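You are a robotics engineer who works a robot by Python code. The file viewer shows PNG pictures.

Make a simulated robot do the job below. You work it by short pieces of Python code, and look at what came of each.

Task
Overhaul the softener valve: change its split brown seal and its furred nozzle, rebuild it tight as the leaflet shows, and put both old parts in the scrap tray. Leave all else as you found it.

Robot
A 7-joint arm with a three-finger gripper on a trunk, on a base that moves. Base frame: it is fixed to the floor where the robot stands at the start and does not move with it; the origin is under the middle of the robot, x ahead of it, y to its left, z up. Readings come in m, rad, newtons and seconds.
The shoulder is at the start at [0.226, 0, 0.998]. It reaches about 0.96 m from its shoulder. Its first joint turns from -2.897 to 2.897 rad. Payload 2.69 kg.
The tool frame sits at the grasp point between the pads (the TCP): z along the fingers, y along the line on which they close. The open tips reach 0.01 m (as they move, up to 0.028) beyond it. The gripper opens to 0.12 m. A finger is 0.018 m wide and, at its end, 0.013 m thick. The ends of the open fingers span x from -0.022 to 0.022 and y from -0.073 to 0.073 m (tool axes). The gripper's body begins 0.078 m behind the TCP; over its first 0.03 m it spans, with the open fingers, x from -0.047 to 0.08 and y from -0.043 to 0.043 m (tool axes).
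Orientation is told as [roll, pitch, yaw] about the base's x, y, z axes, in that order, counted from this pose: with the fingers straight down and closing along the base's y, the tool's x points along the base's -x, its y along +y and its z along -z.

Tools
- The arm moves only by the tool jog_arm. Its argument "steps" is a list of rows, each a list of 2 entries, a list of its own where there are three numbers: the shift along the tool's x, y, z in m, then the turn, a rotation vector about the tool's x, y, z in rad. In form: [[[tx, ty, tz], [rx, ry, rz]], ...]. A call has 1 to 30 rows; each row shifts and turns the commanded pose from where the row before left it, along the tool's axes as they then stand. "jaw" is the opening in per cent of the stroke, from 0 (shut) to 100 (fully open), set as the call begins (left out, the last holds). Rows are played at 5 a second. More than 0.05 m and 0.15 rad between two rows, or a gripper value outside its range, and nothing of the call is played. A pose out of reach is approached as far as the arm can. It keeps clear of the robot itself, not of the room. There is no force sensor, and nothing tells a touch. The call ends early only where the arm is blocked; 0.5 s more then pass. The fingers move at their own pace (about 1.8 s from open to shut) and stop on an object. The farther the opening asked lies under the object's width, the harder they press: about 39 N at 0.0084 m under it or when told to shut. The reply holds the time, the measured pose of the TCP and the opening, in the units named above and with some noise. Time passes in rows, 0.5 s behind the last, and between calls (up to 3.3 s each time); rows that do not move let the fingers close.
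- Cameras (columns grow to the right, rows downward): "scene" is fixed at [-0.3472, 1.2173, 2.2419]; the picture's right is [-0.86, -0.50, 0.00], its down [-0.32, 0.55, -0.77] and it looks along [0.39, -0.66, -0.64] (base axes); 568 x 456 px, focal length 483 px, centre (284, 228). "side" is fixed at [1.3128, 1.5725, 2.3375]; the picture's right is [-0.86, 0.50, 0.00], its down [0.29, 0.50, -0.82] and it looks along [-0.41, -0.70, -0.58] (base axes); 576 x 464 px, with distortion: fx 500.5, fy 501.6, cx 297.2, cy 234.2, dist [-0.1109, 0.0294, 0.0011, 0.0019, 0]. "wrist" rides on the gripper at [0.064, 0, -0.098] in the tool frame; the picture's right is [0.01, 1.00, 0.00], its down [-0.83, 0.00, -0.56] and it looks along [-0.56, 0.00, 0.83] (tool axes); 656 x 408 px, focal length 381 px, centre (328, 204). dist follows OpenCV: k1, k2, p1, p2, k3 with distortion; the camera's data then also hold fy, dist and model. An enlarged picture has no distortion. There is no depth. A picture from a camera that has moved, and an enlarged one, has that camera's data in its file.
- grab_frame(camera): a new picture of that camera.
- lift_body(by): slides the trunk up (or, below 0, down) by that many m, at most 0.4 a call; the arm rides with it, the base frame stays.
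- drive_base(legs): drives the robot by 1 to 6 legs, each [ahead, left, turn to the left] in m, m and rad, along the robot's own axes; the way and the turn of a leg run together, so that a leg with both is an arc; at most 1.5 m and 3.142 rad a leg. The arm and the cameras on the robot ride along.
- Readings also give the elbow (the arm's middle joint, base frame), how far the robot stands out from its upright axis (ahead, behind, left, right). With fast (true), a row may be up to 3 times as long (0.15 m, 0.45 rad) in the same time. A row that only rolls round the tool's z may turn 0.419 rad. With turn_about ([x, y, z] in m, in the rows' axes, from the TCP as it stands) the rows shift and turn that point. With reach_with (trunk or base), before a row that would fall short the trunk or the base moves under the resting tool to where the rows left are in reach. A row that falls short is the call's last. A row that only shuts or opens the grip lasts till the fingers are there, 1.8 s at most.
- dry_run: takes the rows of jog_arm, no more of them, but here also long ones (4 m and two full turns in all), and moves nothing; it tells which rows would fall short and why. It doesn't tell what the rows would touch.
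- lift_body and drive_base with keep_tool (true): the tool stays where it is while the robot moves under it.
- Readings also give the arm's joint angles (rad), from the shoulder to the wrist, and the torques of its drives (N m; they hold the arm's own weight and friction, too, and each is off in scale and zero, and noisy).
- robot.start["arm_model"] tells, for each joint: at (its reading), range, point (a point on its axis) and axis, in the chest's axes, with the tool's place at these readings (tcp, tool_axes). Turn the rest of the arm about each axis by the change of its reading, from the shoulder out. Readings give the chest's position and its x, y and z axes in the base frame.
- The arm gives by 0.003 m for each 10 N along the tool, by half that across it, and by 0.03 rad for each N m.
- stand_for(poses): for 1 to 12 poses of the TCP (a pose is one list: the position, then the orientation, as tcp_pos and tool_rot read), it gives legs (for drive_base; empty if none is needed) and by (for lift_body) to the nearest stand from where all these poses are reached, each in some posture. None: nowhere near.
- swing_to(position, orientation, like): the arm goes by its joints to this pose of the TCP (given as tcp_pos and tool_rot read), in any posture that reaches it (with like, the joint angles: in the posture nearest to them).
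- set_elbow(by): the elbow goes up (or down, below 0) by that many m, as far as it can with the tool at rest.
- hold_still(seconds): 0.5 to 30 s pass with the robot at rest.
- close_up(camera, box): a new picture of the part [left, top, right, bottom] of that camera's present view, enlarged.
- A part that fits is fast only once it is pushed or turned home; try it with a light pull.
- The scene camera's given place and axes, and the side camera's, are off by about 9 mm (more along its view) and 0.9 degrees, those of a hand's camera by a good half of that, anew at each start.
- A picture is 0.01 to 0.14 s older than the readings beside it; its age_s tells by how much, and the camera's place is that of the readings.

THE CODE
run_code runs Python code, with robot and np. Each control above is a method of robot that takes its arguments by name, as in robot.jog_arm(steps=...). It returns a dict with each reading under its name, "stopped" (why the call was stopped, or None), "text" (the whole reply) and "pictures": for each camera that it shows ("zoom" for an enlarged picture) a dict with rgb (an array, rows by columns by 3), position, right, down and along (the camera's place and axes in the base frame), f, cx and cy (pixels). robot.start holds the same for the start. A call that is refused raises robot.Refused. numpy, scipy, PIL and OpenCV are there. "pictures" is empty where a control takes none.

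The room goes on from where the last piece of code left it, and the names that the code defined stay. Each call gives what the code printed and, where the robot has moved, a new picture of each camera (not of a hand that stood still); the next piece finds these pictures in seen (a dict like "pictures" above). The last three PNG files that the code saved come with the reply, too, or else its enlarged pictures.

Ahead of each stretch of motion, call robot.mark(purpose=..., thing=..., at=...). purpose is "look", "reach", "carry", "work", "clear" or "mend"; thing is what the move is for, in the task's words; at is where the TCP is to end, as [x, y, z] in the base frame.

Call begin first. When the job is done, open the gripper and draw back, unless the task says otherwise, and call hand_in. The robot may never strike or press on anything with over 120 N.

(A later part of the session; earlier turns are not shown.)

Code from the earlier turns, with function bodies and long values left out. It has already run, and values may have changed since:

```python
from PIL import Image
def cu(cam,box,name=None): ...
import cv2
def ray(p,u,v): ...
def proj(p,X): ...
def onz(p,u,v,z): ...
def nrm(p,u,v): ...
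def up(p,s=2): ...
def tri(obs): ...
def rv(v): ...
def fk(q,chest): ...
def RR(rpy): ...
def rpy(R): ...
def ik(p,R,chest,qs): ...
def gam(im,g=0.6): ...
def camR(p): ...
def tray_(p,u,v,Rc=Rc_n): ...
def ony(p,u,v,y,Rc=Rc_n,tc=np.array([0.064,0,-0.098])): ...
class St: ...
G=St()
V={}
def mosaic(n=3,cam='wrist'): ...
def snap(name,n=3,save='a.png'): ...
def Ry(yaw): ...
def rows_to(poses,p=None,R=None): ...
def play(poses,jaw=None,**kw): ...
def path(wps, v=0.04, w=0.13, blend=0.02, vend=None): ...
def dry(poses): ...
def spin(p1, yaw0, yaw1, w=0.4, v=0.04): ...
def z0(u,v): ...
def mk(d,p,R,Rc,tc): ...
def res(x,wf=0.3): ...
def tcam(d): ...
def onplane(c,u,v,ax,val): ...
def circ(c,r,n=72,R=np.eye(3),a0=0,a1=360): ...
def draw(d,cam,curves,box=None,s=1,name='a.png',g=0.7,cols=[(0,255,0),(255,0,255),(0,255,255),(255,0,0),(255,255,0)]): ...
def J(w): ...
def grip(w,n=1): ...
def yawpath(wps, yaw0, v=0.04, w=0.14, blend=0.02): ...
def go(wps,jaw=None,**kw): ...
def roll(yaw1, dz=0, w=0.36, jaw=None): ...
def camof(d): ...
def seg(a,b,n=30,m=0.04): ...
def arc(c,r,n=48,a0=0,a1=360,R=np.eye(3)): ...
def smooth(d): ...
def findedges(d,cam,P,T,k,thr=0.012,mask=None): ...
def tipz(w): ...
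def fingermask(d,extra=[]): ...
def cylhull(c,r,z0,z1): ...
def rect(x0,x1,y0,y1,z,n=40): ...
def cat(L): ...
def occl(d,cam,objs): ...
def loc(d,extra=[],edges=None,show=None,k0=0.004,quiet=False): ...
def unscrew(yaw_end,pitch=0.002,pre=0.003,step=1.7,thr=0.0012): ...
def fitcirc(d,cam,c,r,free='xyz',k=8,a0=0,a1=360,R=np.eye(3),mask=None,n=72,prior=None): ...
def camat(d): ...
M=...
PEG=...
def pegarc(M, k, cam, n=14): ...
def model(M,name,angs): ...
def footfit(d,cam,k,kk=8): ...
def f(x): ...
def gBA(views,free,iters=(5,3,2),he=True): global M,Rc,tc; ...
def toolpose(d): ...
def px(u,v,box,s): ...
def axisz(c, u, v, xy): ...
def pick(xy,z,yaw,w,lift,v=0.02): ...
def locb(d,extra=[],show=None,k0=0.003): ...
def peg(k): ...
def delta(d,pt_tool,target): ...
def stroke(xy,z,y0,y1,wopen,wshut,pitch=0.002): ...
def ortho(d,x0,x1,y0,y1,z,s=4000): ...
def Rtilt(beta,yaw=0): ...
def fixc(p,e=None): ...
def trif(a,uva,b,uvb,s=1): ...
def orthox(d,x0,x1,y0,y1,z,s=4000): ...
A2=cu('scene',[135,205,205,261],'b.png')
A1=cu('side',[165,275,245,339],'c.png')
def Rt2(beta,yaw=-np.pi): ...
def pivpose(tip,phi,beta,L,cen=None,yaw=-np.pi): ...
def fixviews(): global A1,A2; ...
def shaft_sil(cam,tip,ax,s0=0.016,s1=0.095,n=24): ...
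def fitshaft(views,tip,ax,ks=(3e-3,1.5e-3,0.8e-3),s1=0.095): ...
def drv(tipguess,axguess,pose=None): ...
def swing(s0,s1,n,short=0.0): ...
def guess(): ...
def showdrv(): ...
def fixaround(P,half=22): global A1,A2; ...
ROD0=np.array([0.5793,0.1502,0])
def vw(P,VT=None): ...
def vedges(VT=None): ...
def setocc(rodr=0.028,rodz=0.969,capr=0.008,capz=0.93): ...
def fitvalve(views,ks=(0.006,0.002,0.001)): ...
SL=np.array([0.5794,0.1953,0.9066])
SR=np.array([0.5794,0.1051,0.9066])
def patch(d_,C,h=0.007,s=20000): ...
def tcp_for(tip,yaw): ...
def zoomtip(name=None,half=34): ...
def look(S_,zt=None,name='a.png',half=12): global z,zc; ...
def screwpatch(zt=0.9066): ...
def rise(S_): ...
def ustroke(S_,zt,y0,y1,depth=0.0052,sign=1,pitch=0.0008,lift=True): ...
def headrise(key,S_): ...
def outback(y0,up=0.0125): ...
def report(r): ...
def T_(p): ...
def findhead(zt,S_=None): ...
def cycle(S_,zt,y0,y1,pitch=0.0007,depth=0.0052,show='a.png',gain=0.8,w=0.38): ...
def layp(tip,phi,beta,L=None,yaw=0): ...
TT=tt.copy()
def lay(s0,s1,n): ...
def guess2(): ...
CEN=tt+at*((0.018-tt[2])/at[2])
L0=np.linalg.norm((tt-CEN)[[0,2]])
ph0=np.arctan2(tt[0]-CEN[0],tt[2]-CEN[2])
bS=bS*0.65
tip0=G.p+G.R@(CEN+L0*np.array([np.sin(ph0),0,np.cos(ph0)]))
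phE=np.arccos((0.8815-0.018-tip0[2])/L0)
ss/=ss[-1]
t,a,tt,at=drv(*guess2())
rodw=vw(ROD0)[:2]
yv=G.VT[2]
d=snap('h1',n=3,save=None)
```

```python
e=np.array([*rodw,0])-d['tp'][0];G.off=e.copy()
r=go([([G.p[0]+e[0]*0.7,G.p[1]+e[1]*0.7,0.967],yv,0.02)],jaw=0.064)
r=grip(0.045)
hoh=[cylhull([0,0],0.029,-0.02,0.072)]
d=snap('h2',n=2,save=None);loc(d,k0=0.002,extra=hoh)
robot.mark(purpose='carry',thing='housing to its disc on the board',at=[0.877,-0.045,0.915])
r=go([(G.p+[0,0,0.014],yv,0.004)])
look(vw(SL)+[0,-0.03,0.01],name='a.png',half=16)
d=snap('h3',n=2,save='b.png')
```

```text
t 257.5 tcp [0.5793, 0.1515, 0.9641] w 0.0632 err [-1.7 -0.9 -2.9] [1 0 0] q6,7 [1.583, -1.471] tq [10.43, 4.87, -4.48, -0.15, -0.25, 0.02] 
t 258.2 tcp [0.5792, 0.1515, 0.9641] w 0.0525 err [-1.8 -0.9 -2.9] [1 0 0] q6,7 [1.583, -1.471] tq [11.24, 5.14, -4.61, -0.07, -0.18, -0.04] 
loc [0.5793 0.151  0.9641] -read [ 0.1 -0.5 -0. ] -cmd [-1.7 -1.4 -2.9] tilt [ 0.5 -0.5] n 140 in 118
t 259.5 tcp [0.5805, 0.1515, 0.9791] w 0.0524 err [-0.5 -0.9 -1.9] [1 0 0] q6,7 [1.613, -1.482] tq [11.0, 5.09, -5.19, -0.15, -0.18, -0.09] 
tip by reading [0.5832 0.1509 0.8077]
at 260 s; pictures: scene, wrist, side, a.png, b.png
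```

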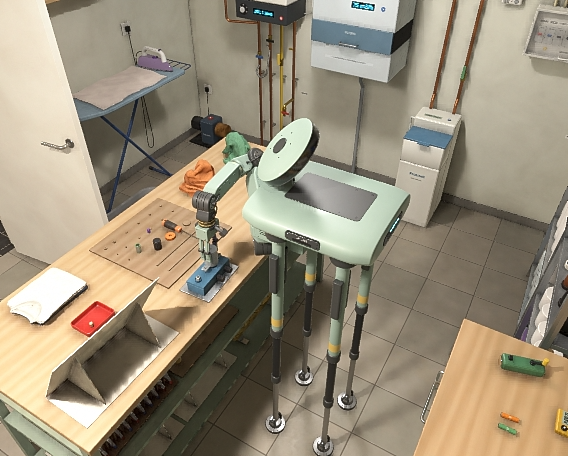

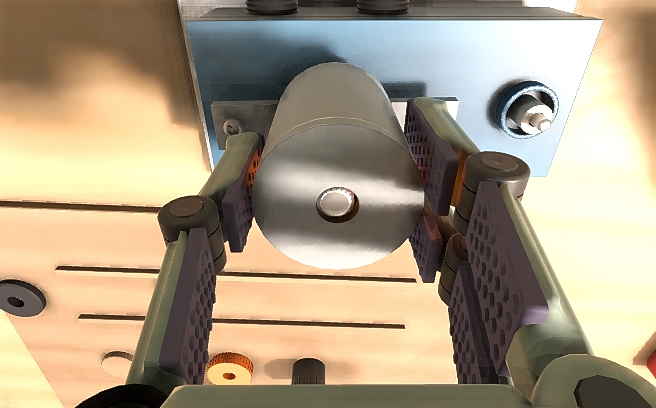

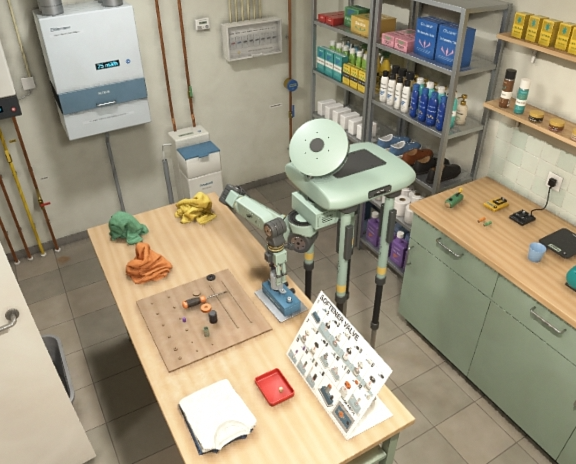

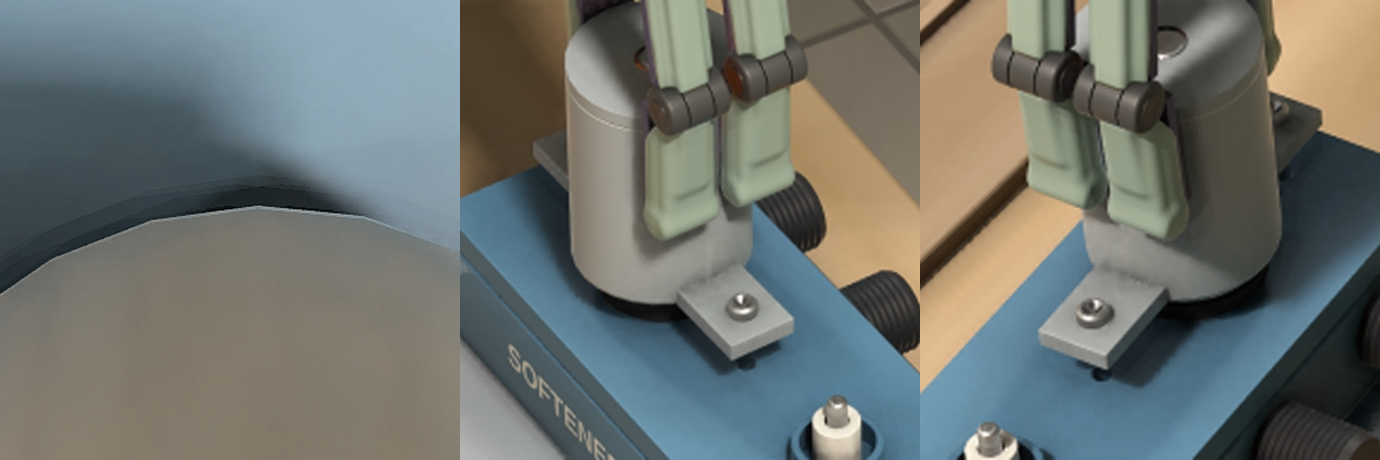

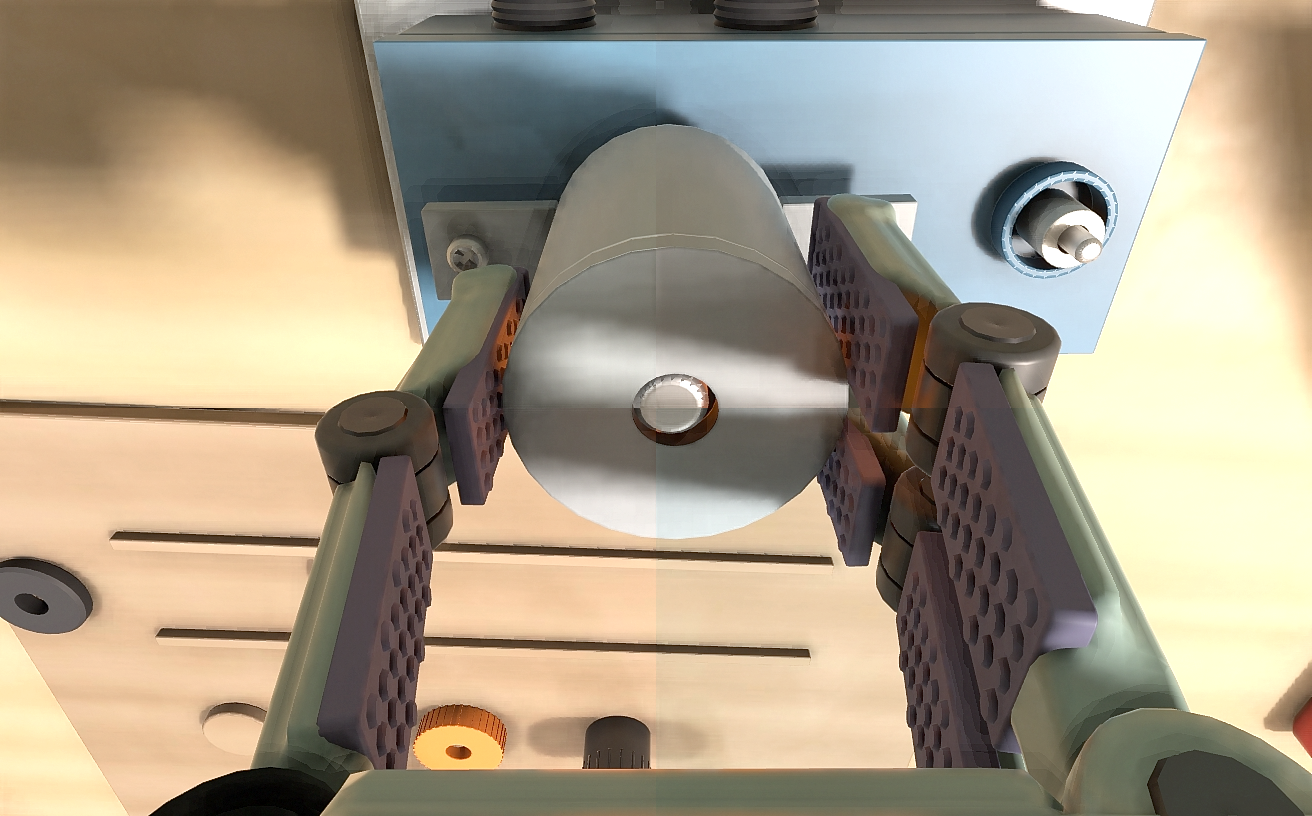

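```python
cam=V['k7']['cam'];a_=np.degrees(np.arctan2(cam['position'][1]+0.043,cam['position'][0]-0.877))
disc=fitcirc(V['k7'],cam,[*onplane(cam,228,390,2,0.852)[:2],0.852],0.0175,free='xyr',k=10);print(disc)
r=go([(G.p+[0,0,0.04],yv,0.012),(G.p+[0,0,0.09],yv,0.018)])
fixaround([*rodw,0.95],22);Image.fromarray(np.hstack([up(A,1.5)[:684] for A in(A1,A2)])).save('a.png')
```

```text
(array([ 0.8764, -0.0473,  0.852 ,  0.0175]), 41, 72)
t 261.5 tcp [0.5818, 0.1538, 1.0685] w 0.0524 err [ 0.8  1.4 -2.5] [ 1 -2  0] q6,7 [1.763, -1.52] tq [9.95, 4.78, -5.8, -0.03, -0.16, -0.04]
at 262 s; pictures: scene, wrist, side, a.png
```

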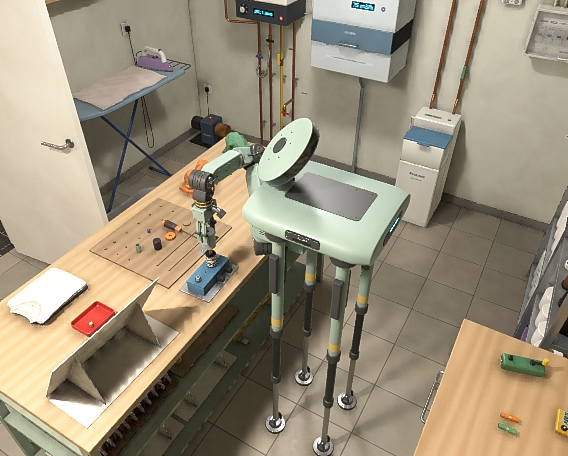

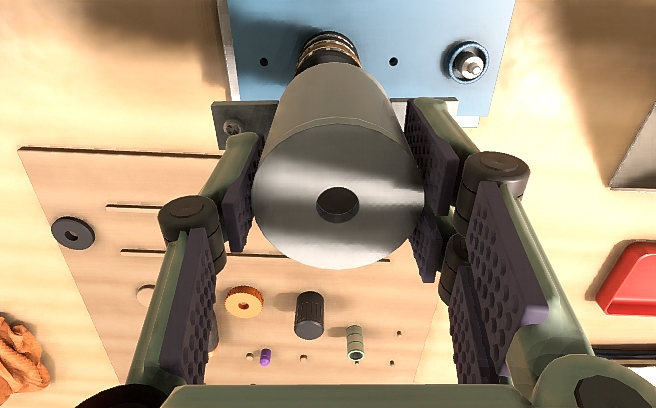

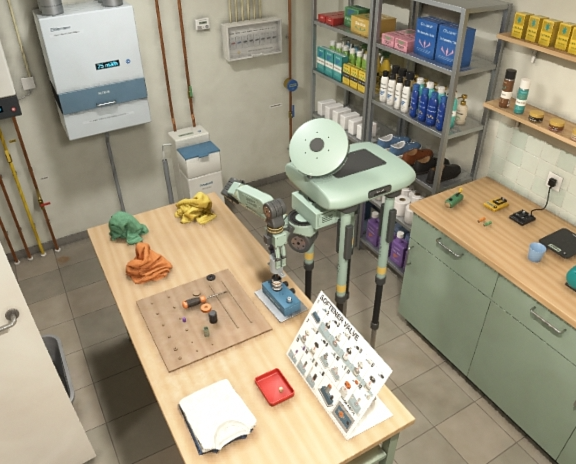

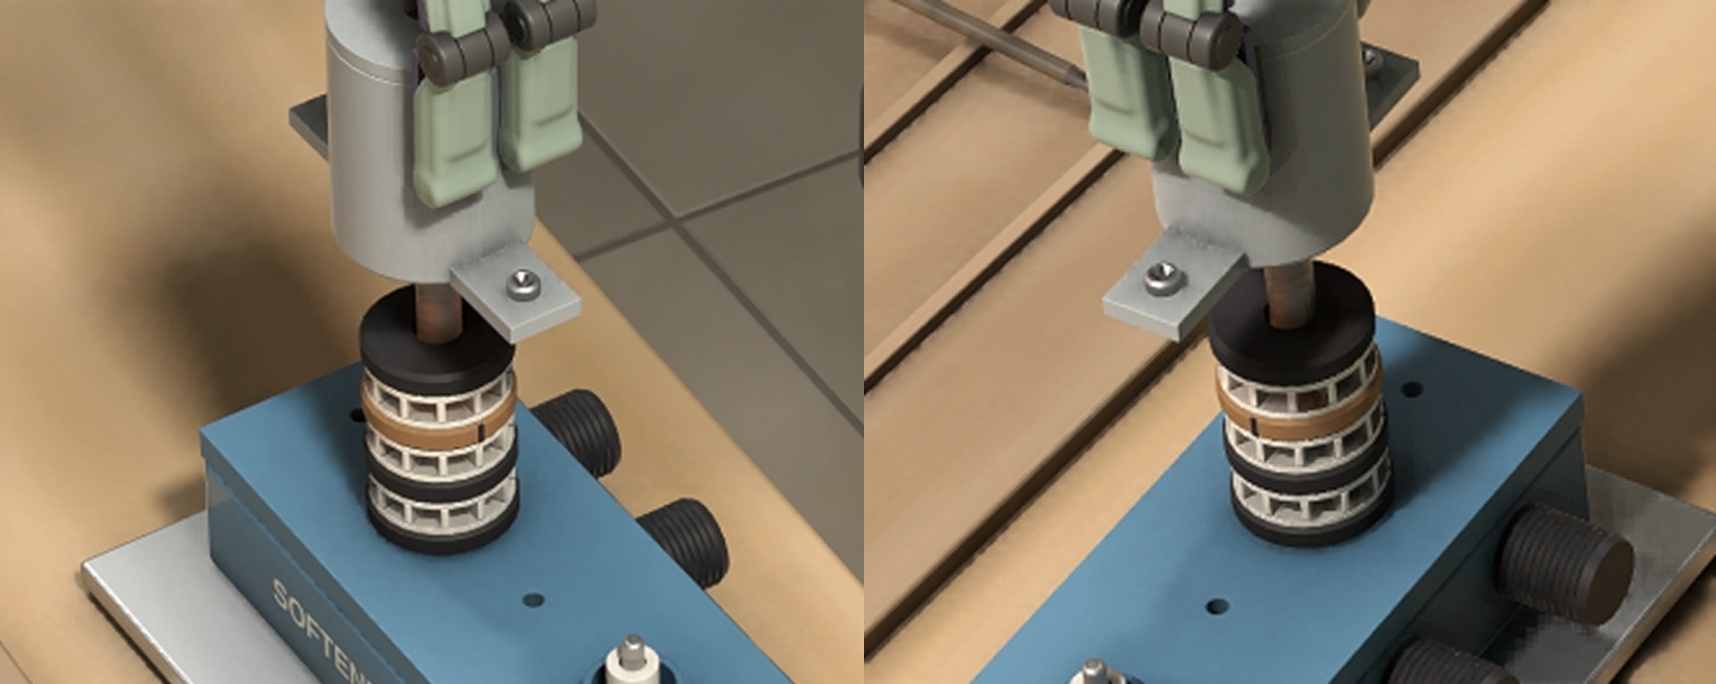

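```python
G.housing=False
d=snap('h4',n=3,save=None);setocc(0.024,0.962);loc(d,k0=0.002,extra=hoh+[np.array([[a,b,c] for a in(-0.012,0.012) for b in(-0.057,0.057) for c in(0.058,0.07)])])
for H_ in(SL,SR): print(fitcirc(d,d['cam'],vw([*H_[:2],M['z']]),0.0026,free='xyr',k=5),vw(H_))
DISC=np.array([0.8765,-0.048]);yh=-np.pi/2
r=go([([0.66,0.10,1.07],-0.4),([0.84,-0.03,0.99],-1.4),([*DISC,0.945],yh,0.025)],v=0.035)
fixaround([*DISC,0.875],24);Image.fromarray(np.hstack([draw(A,fixc(A),[circ([*DISC,0.852],0.0175,24),circ([*G.last['tcp_pos'][:2],G.last['tcp_pos'][2]-0.0675],0.0265,36)],s=1.5,name=None)[:684] for A in(A1,A2)])).save('a.png')
```

```text
loc [0.5816 0.1526 1.0685] -read [-0.2 -1.2  0. ] -cmd [ 0.6  0.2 -2.5] tilt [-0.   0.2] n 90 in 90
(array([0.5783, 0.1961, 0.8966, 0.0029]), 72, 72) [0.5783 0.1959 0.9066]
(array([0.5829, 0.1062, 0.8966, 0.0029]), 72, 72) [0.5832 0.1058 0.9066]
t 264.7 tcp [0.877, -0.0492, 0.9414] w 0.0524 err [ 0.5 -1.2 -3.6] [-4  2  3] q6,7 [1.627, -0.902] tq [18.88, 9.53, -1.93, -0.15, -0.08, 0.0]
at 265 s; pictures: scene, wrist, side, a.png
```

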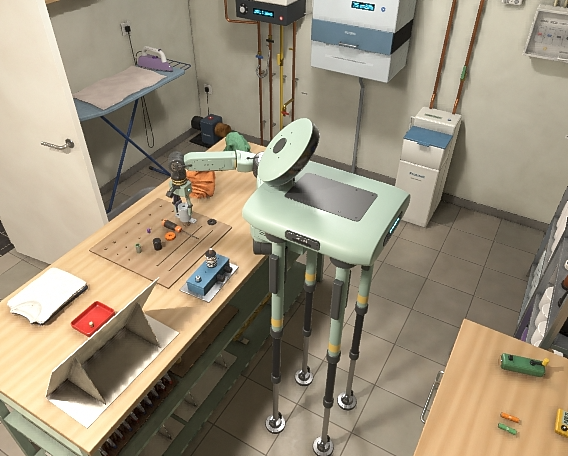

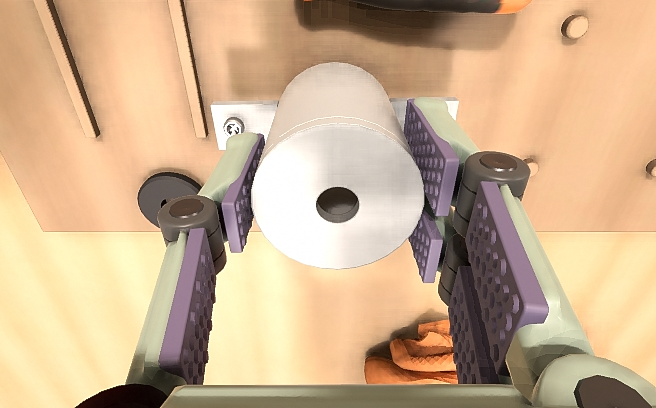

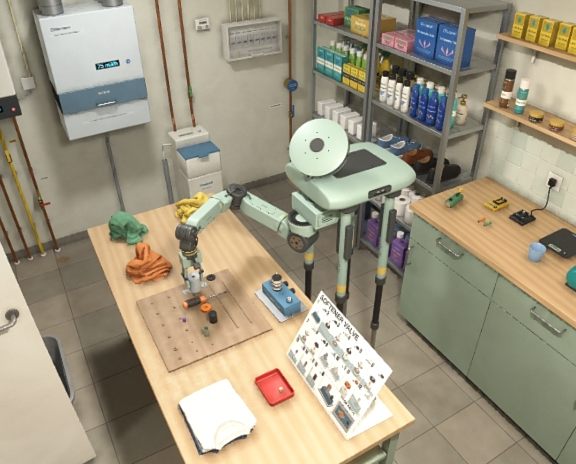

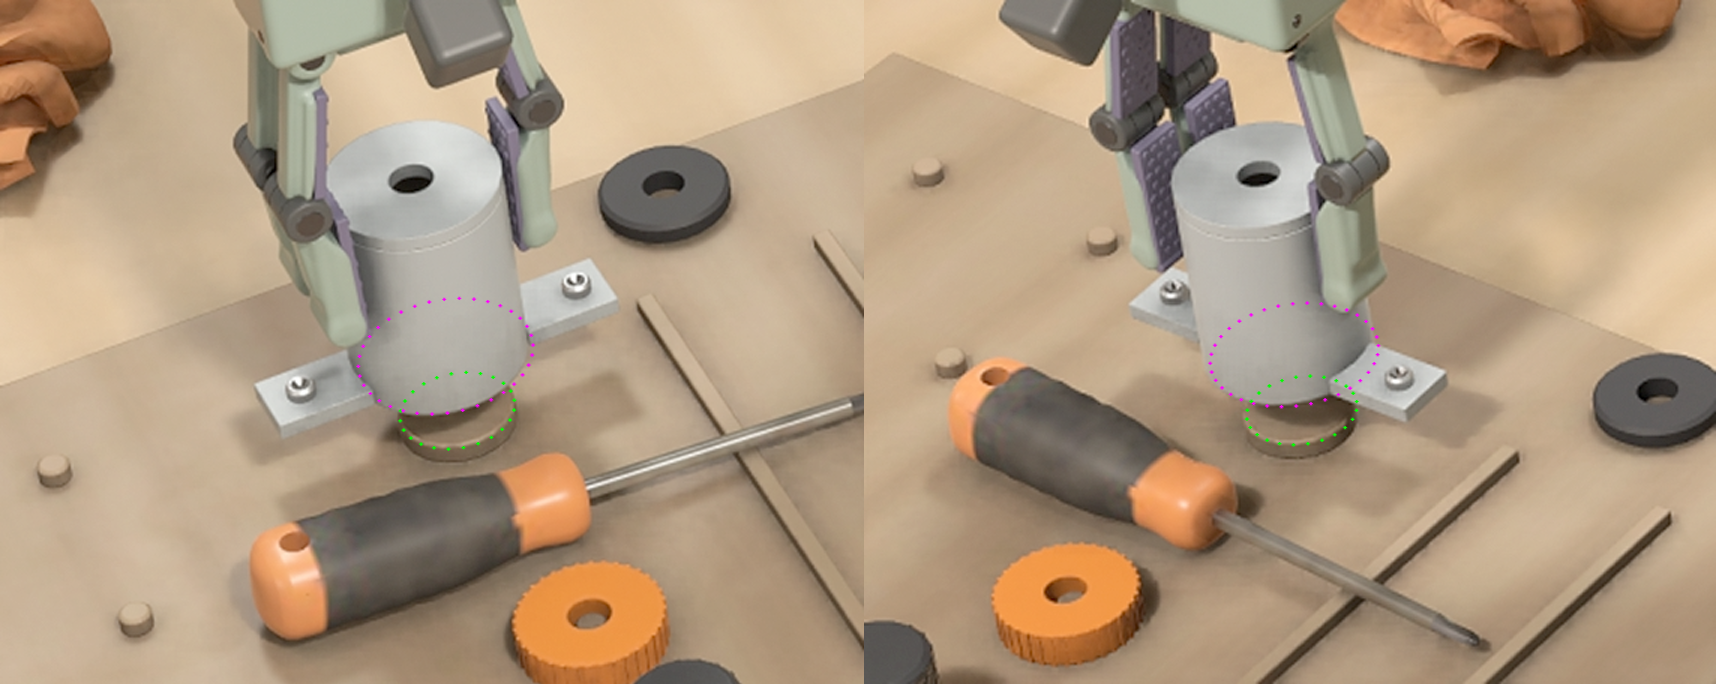

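```python
G.p[2]-=0.0027
r=go([([*DISC,0.926],yh,0.008),([*DISC,0.9138],yh,0.003)])
fixaround([*DISC,0.865],20);Image.fromarray(np.hstack([up(A,1.5)[:684] for A in(A1,A2)])).save('a.png')
```

```text
t 266.5 tcp [0.876, -0.0469, 0.9152] w 0.0524 err [-0.5  1.1  1.4] [-4  3  4] q6,7 [1.588, -0.888] tq [18.26, 9.16, -1.57, -0.15, -0.24, 0.01]
at 267 s; pictures: scene, wrist, side, a.png
```

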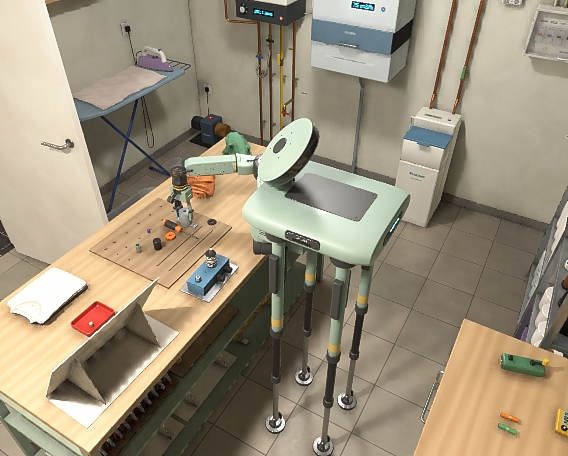

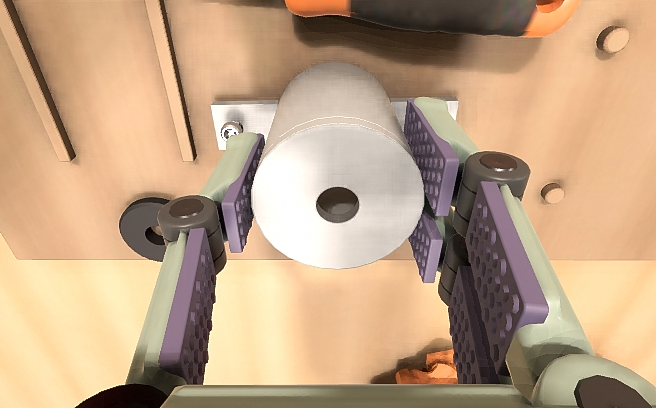

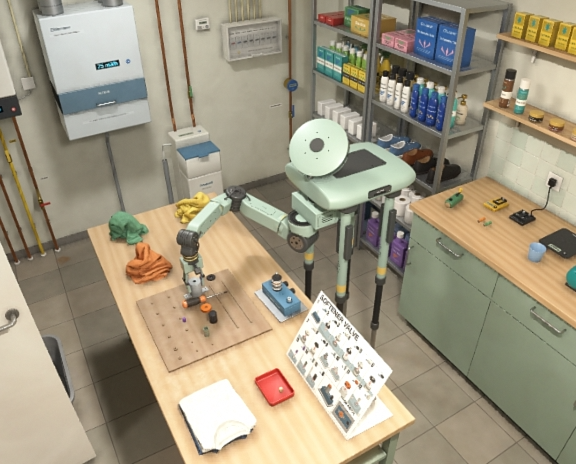

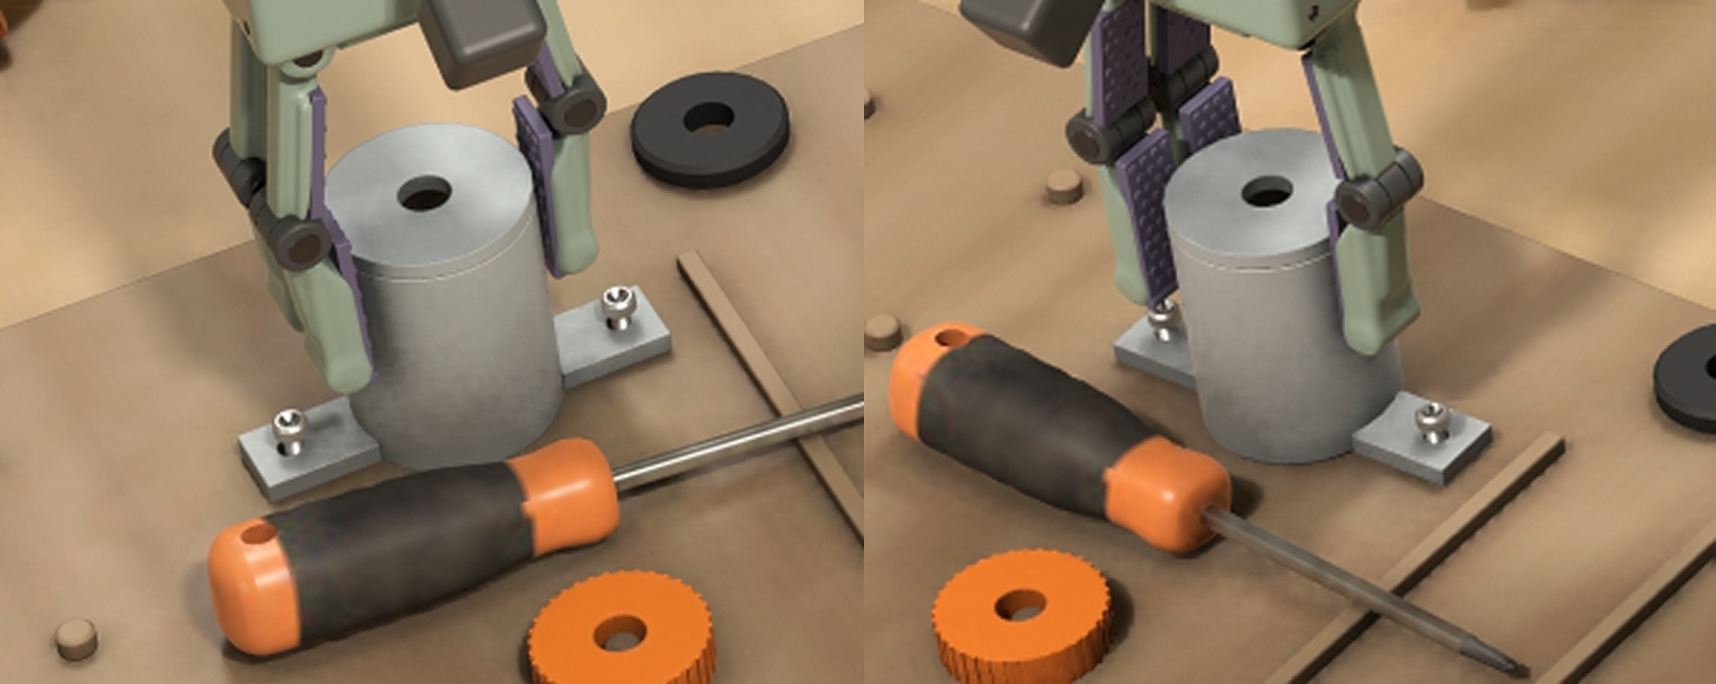

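```python
for k,uvs in dict(h3=[((528,271),-1),((817,198),1)],k6=[((831,402),-1),((1174,297),1)],d12=[((876,401),-1),((1133,297),1)],n3=[((820+(886-648)/1.8,150+455/1.8),-1),((820+(1067-648)/1.8,150+270/1.8),1)],d1=[((779,404),-1),((1234,299),1)]).items():
    w=V[k]['read']['gripper_width']
    print(k,w,[onplane(tcam(V[k]),*uv,0,0.009 if sg<0 else 0.022) for uv,sg in uvs])
robot.mark(purpose='clear',thing='housing',at=[*DISC,0.96])
r=grip(0.062)
robot.mark(purpose='reach',thing='top seal of the stack',at=[*rodw,0.985])
r=go([([*DISC,0.965],yh,0.025),([0.80,0.01,1.01],-1.0),([0.62,0.135,1.04],-0.1),([*rodw,1.025],0)],w=0.145)
d=snap('t1',n=3,save=None);loc(d,k0=0.002)
print(fitcirc(d,d['cam'],[*rodw,0.9606],0.0215,free='yzr',k=8),fitcirc(d,d['cam'],[*rodw,0.981],0.0058,free='xyr',k=4))
draw(d,d['cam'],[circ([*rodw,0.9606],0.0225),circ([*rodw,0.9536],0.0225)],[750,50,1270,560],2,name='a.png');
```

```text
h3 0.0524 [array([ 0.009 , -0.0256,  0.0276]), array([0.022 , 0.0264, 0.0289])]
k6 0.0407 [array([ 0.009, -0.021,  0.029]), array([0.022 , 0.0203, 0.0291])]
d12 0.0317 [array([ 0.009 , -0.0154,  0.0292]), array([0.022 , 0.0155, 0.0291])]
n3 0.0128 [array([ 0.009 , -0.006 ,  0.0286]), array([0.022 , 0.006 , 0.0282])]
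d1 0.054 [array([ 0.009 , -0.0274,  0.0284]), array([0.022 , 0.0272, 0.0283])]
t 267.2 tcp [0.876, -0.0469, 0.9153] w 0.0615 err [-0.5  1.1  1.5] [-4  3  4] q6,7 [1.588, -0.888] tq [18.15, 9.01, -1.8, -0.05, -0.15, -0.06] 
t 270.7 tcp [0.5804, 0.1511, 1.0255] w 0.0615 err [-0.3  0.3  0.5] [-6  1  2] q6,7 [1.714, -1.429] tq [10.07, 4.59, -5.21, -0.03, -0.21, -0.02] 
loc [0.5804 0.1499 1.0246] -read [-0.  -1.2 -0.9] -cmd [-0.3 -0.9 -0.4] tilt [-1.3 -6.7] n 136 in 125
(array([0.5807, 0.1514, 0.9606, 0.0213]), 36, 71) (array([0.581 , 0.1512, 0.981 , 0.006 ]), 68, 72)
at 271 s; pictures: scene, wrist, side, a.png
```

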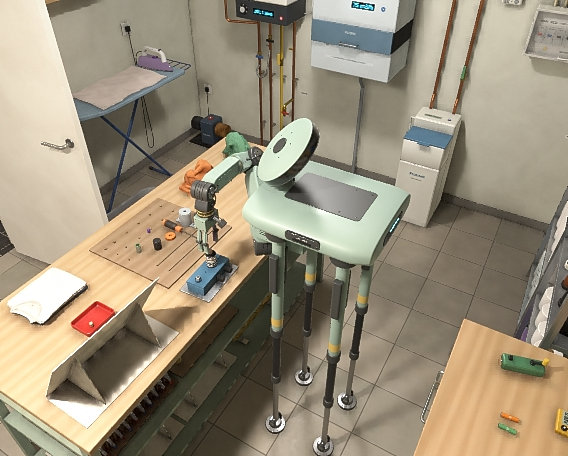

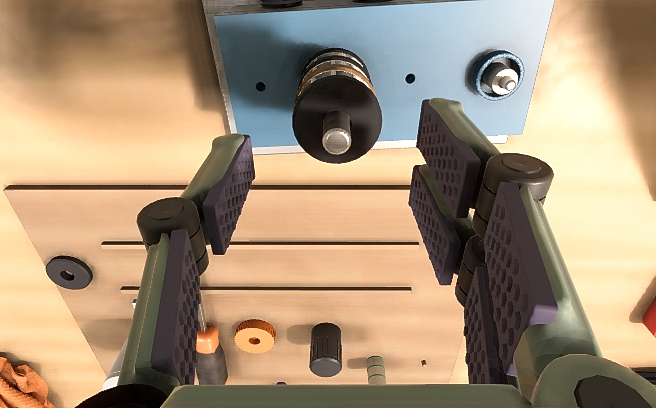

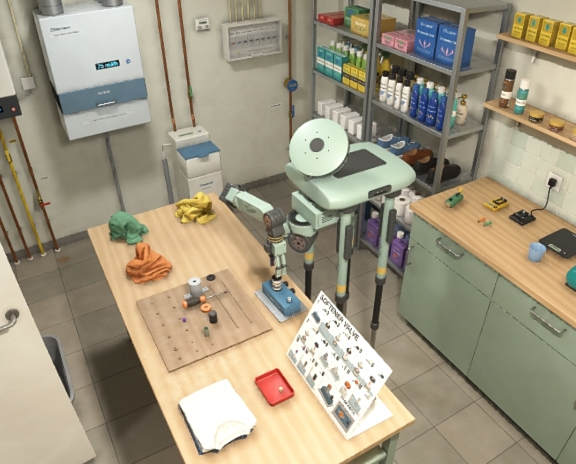

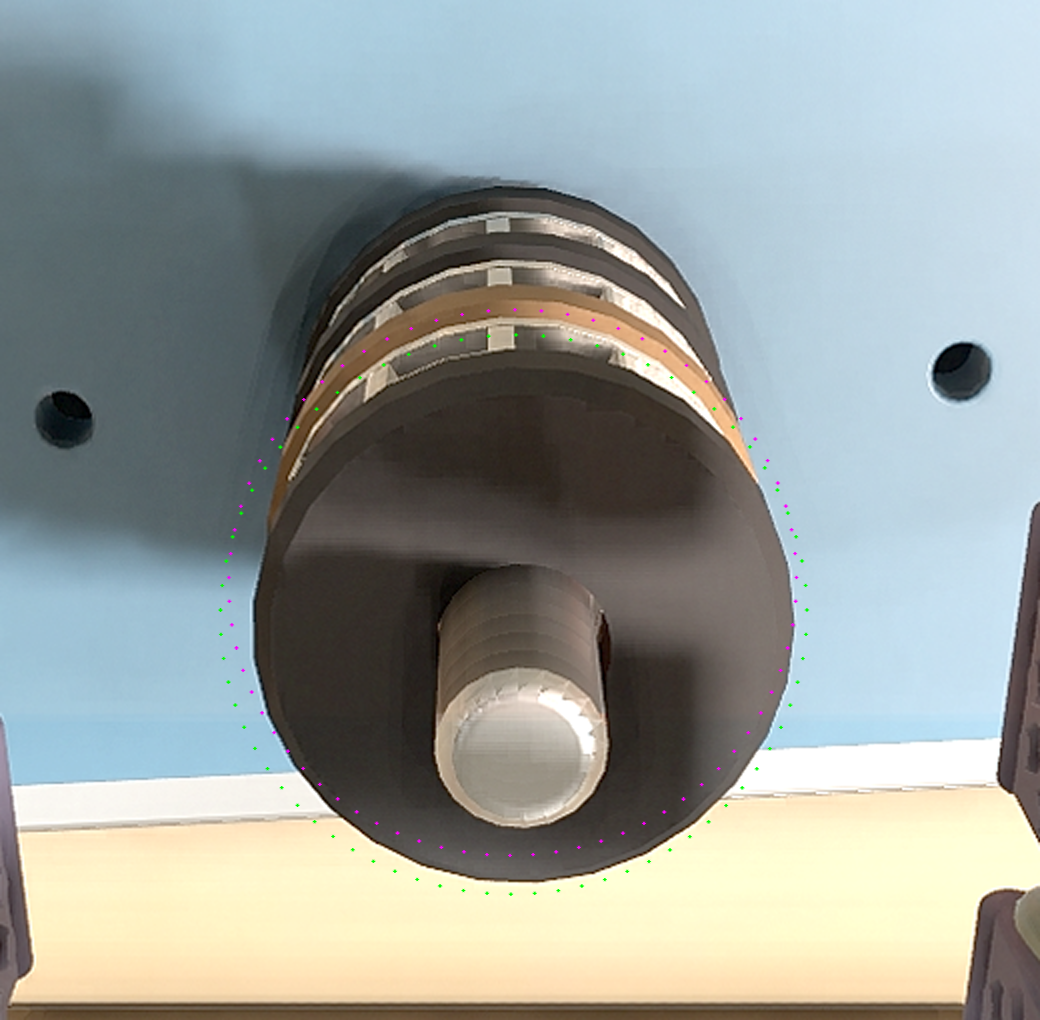

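```python
c=d['cam'];B=[750,50];rodw=np.array([0.5809,0.1511]);G.VT[:2]=rodw-ROD0[:2]
for nm,v,r_ in [('seal1 bot',187,0.0208),('sp1 bot',213,0.0198),('seal2 bot',236,0.0208),('sp2 bot',261,0.0198),('brown bot',285,0.0208),('sp3 bot',320,0.0198),('top bot',350,0.0208),('top side end',370,0.0208),('top face',393,0.0195)]:
    print(nm,axisz(c,*px(518,v,B,2),rodw-[r_,0]))
print('far',axisz(c,*px(524,881,B,2),rodw+[0.0208,0]))
print(fitcirc(d,c,[*rodw,0.962],0.0208,free='xyzr',k=6,a0=-90,a1=90))
cam=V['d1']['cam'];print('new seal',fitcirc(V['d1'],cam,[*onplane(cam,1035,878,2,0.853)[:2],0.853],0.0208,free='xyr',k=6,a0=180,a1=360),fitcirc(V['d1'],cam,[*onplane(cam,1035,880,2,0.854)[:2],0.854],0.0066,free='xyr',k=4))
fixaround([*rodw,0.94],14);cs=[circ([*rodw,0.8966+h],0.0208,36) for h in(0,0.019,0.038,0.057,0.065)]
Image.fromarray(np.hstack([draw(A,fixc(A),cs,s=1.5,name=None)[:684] for A in(A1,A2)])).save('a.png')
```

```text
seal1 bot [0.5601 0.1517 0.9014]
sp1 bot [0.5611 0.1517 0.9075]
seal2 bot [0.5601 0.1515 0.9212]
sp2 bot [0.5611 0.1514 0.9258]
brown bot [0.5601 0.1513 0.9381]
sp3 bot [0.5611 0.1512 0.9449]
top bot [0.5601 0.151  0.9573]
top side end [0.5601 0.151  0.9625]
top face [0.5614 0.151  0.9636]
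far [0.6017 0.1519 0.9611]
(array([ 2.8585,  0.2604, -4.7552,  0.7312]), 72, 72)
new seal (array([ 0.7811, -0.1126,  0.853 ,  0.0209]), 72, 72) (array([ 0.7811, -0.113 ,  0.854 ,  0.0067]), 70, 72)
at 271 s; pictures: a.png
```

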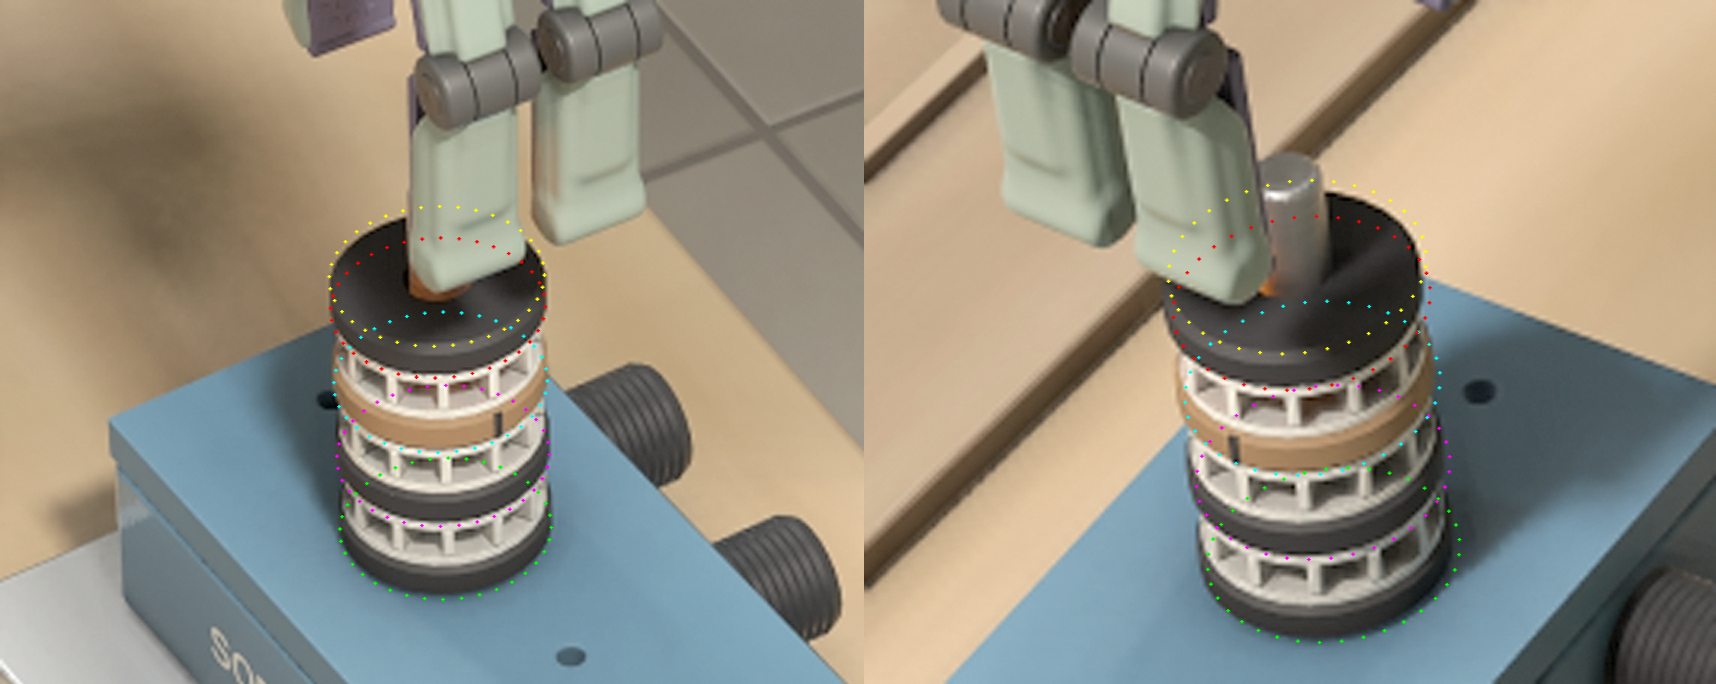

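```python
import inspect
print(G.p,G.yaw,G.VT)
from PIL import Image
w=robot.grab_frame(camera='wrist')
Image.fromarray(w['pictures']['wrist']['rgb']).resize((1312,816),Image.LANCZOS).save('w.png')
print({k:v for k,v in w.items() if k not in('pictures','text')})
```

```text
[0.5807 0.1508 1.025 ] 0 [0.0016 0.0009 0.0539]
{'stopped': None, 'taken': ''}
at 271 s; pictures: w.png
```

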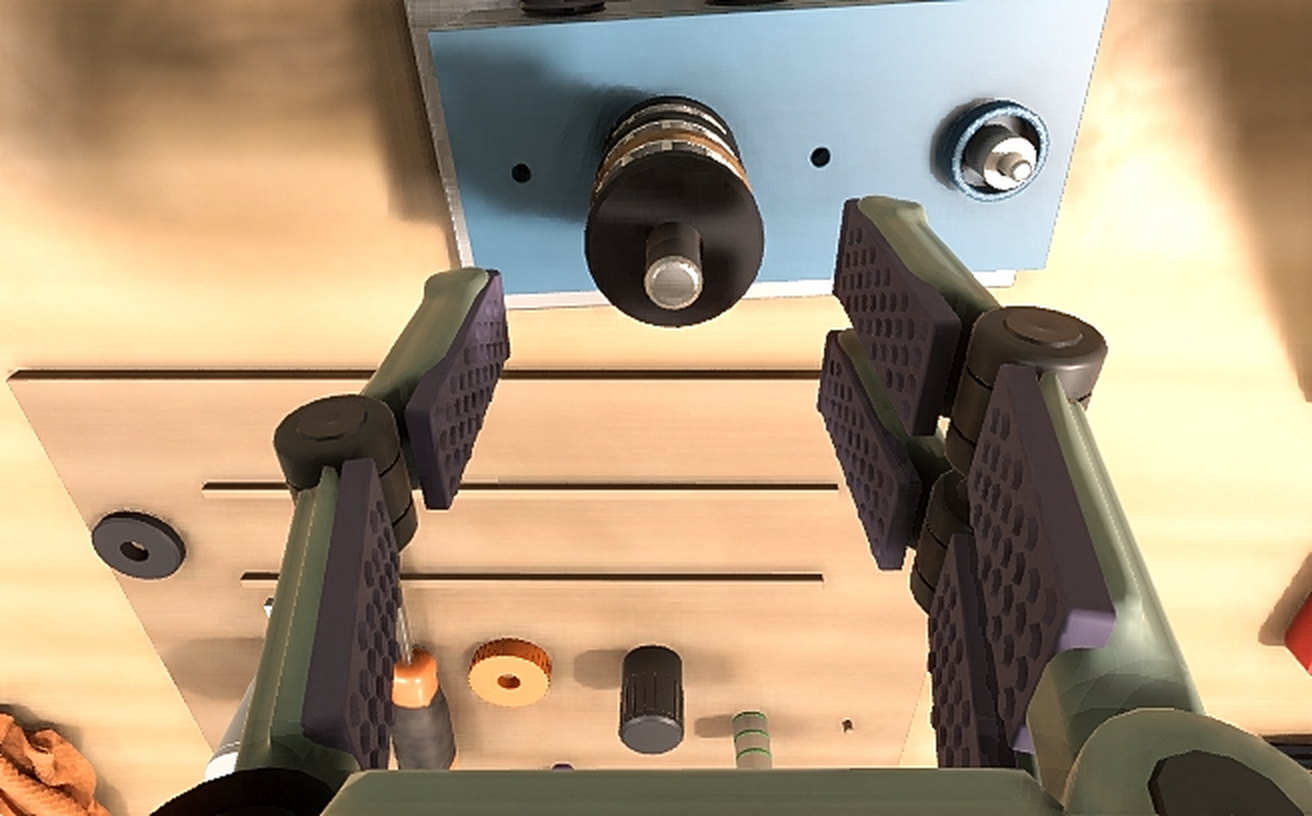

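```python
fixaround(np.array([0.581,0.151,0.935]),half=20)
a=np.hstack([cv2.resize(gam(A1['rgb'],0.7),(750,600)),cv2.resize(gam(A2['rgb'],0.7),(750,600))])
Image.fromarray(a).save('a.png')
fixaround(np.array([0.87,0.06,0.85]),half=70)
b=np.hstack([cv2.resize(gam(A1['rgb'],0.9),(900,720)),cv2.resize(gam(A2['rgb'],0.9),(900,720))])
Image.fromarray(b).save('b.png')
print(PEG,G.busy); print(M)
```

```text
{'cap': (0.8785, 0.142, 'rc'), 'nut': (0.8775, 0.0615, 'rn'), 'scr': (0.9325, 0.202, 'rs'), 'pin1': (0.9325, 0.2625, 'rp'), 'pin2': (0.9975, 0.2625, 'rp'), 'pin3': (0.9975, 0.212, 'rp'), 'q3': (0.99, 0.137, 'rn'), 'q2': (0.99, 0.062, 'rn'), 'q1': (0.99, -0.013, 'rn'), 'p4': (1.065, 0.137, 'rn'), 'p3': (1.065, 0.062, 'rn'), 'p2': (1.065, -0.013, 'rn')} {'scr', 'cap', 'nut'}
{'x0': np.float64(0.5396406754055743), 'x1': np.float64(0.6193277178863392), 'y0': np.float64(0.08561358188279326), 'y1': np.float64(0.2702938866520539), 'z': np.float64(0.8965598285420113), 'ex0': np.float64(0.5685249580991181), 'ex1': np.float64(0.5903885060759827), 'ey1': np.float64(0.20529450915822367), 'ez': np.float64(0.9024770532094203), 'bx0': 0.6875, 'by1': 0.3025, 'bx1': 1.135, 'by0': -0.15, 'bz': np.float64(0.8459936474035686), 'pz': 0.8485, 'rail_y': 0.2327, 'rail1': 0.746, 'rail2': 0.8065, 'railz': 0.849, 'rc': 0.011, 'rn': np.float64(0.004963373728358722), 'rs': np.float64(0.0068392579529463855), 'rp': np.float64(0.00233402181201826), 'capx': 0.877, 'capy': 0.143, 'nutx': np.float64(0.8768239990033988), 'nuty': np.float64(0.06296272999369029), 'scrx': np.float64(0.9318532755944815), 'scry': np.float64(0.20306360528636025), 'pin1x': np.float64(0.9316936101744979), 'pin1y': np.float64(0.26310819679624664), 'pin2x': np.float64(0.9967680905781152), 'pin2y': np.float64(0.2630834612735299), 'pin3x':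 np.float64(0.9966451018066164), 'pin3y': np.float64(0.2130678744303403), 'q3x': np.float64(0.9919962450840721), 'q3y': np.float64(0.13800955861440997), 'q2x': np.float64(0.9918662400660455), 'q2y': np.float64(0.0629093166435425), 'q1x': np.float64(0.9917392099710319), 'q1y': np.float64(-0.011849267826478058), 'p4x': np.float64(1.0671123417283872), 'p4y': np.float64(0.13802814987771345), 'p3x': np.float64(1.0667620179185424), 'p3y': 0.063, 'p2x': np.float64(1.0663854785613196), 'p2y': -0.012, 'ey0': np.float64(0.09510549084177633)}
at 271 s; pictures: a.png, b.png
```

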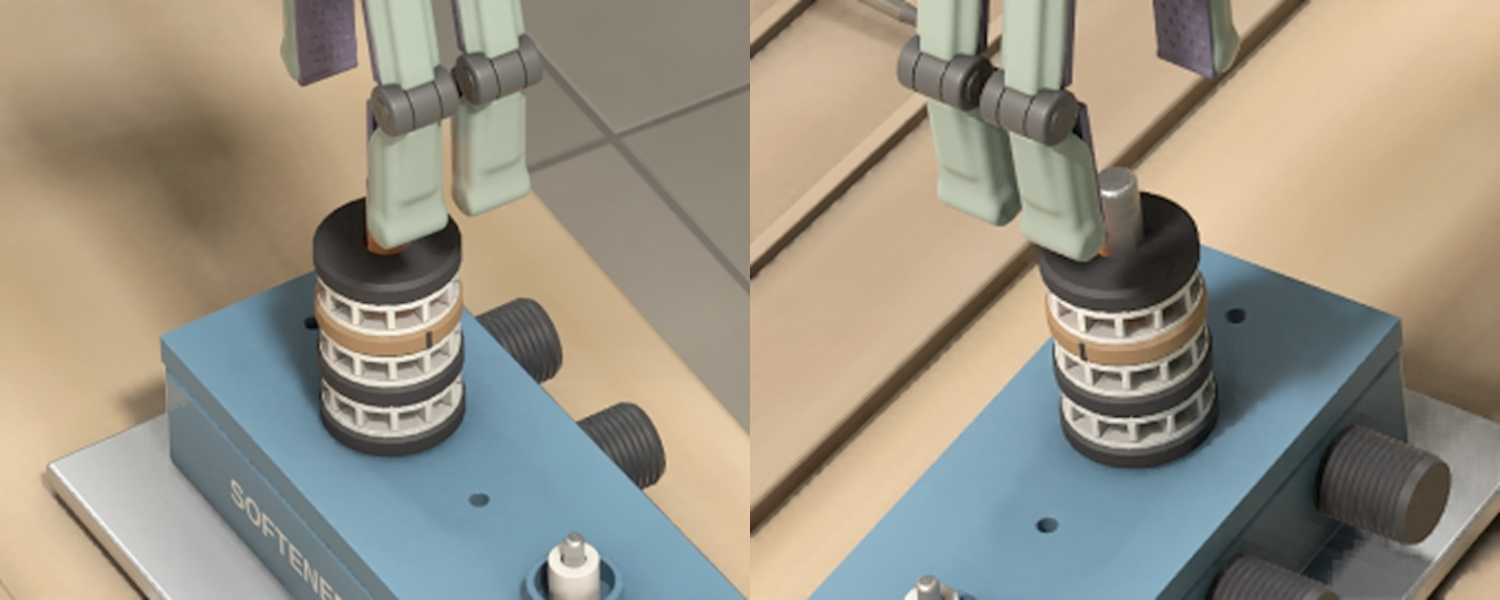

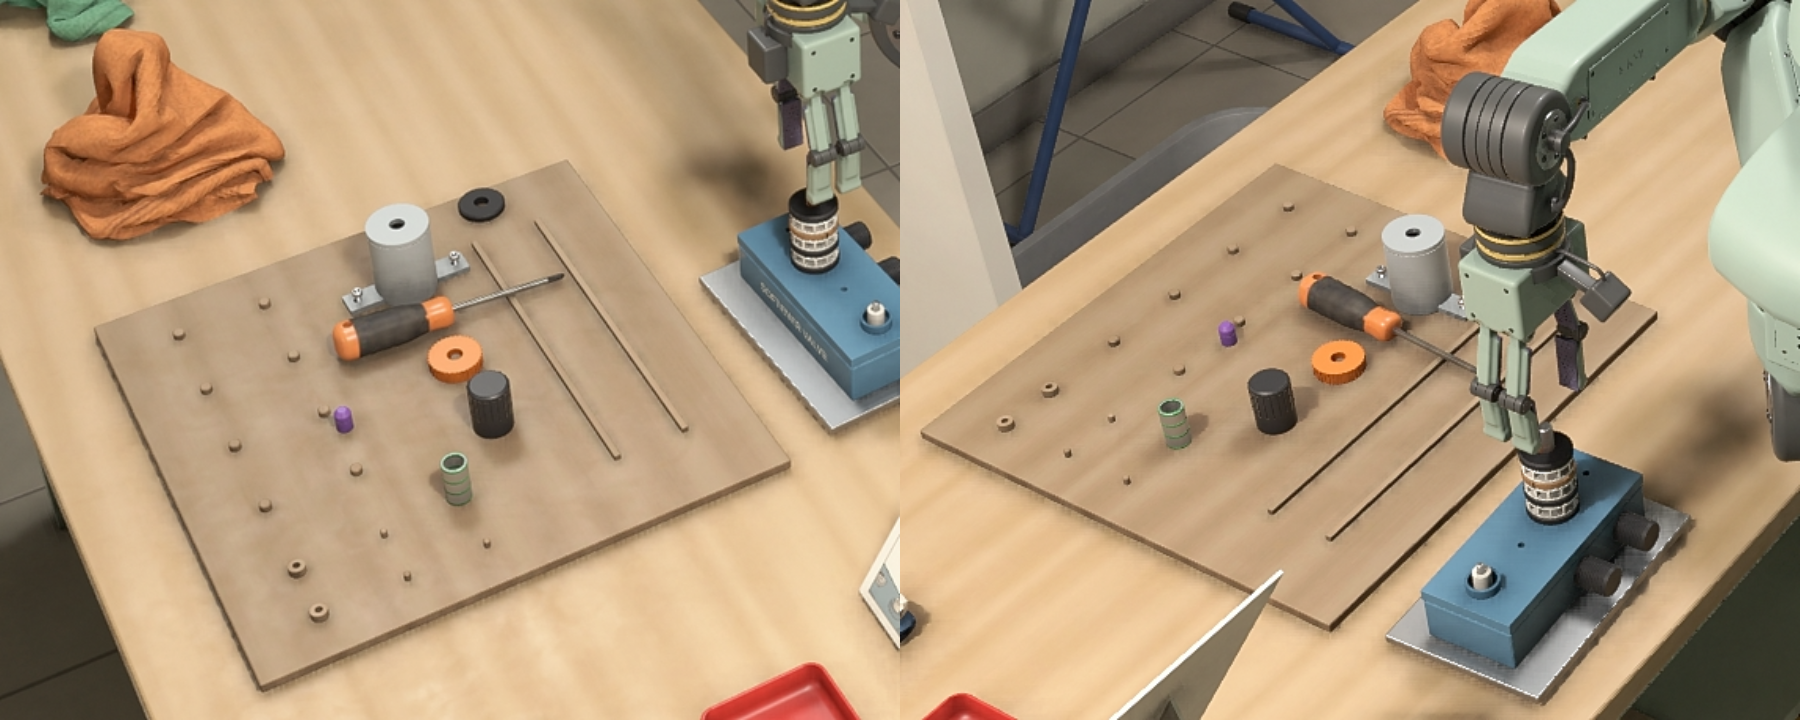

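View leaf.png

```text
The path leaf.png is not an absolute path, it should start with `/`. Maybe you meant /leaf.png?
```

```python
import os
print(os.getcwd())
setocc(0.022,0.962)
d=snap('st1',3,None); loc(d)
rodw=vw(ROD0)[:2];print(rodw)
zs=[0.9346,0.9416,0.9536,0.9606]
draw(d,d['cam'],[circ([*rodw,z],0.0208,48) for z in zs],box=[800,80,1250,540],s=2.5,name='a.png',g=0.6)
fixaround(np.array([0.581,0.151,0.935]),half=14)
ims=[]
for A in (A1,A2):
    c=fixc(A)
    ims.append(draw(A,c,[circ([*rodw,z],0.0208,24) for z in [0.8966]+zs],s=1.5,name=None))
h=min(i.shape[0] for i in ims)
Image.fromarray(np.hstack([i[:h] for i in ims])).save('b.png')
Image.open('leaf.png').save('c.png')
```

```text
/workdir/runs/start0
loc [0.5806 0.1501 1.0246] -read [ 0.2 -1.  -0.9] -cmd [-0.1 -0.7 -0.4] tilt [-1.2 -6.7] n 138 in 127
[0.5809 0.1511]
at 271 s; pictures: a.png, b.png, c.png
```

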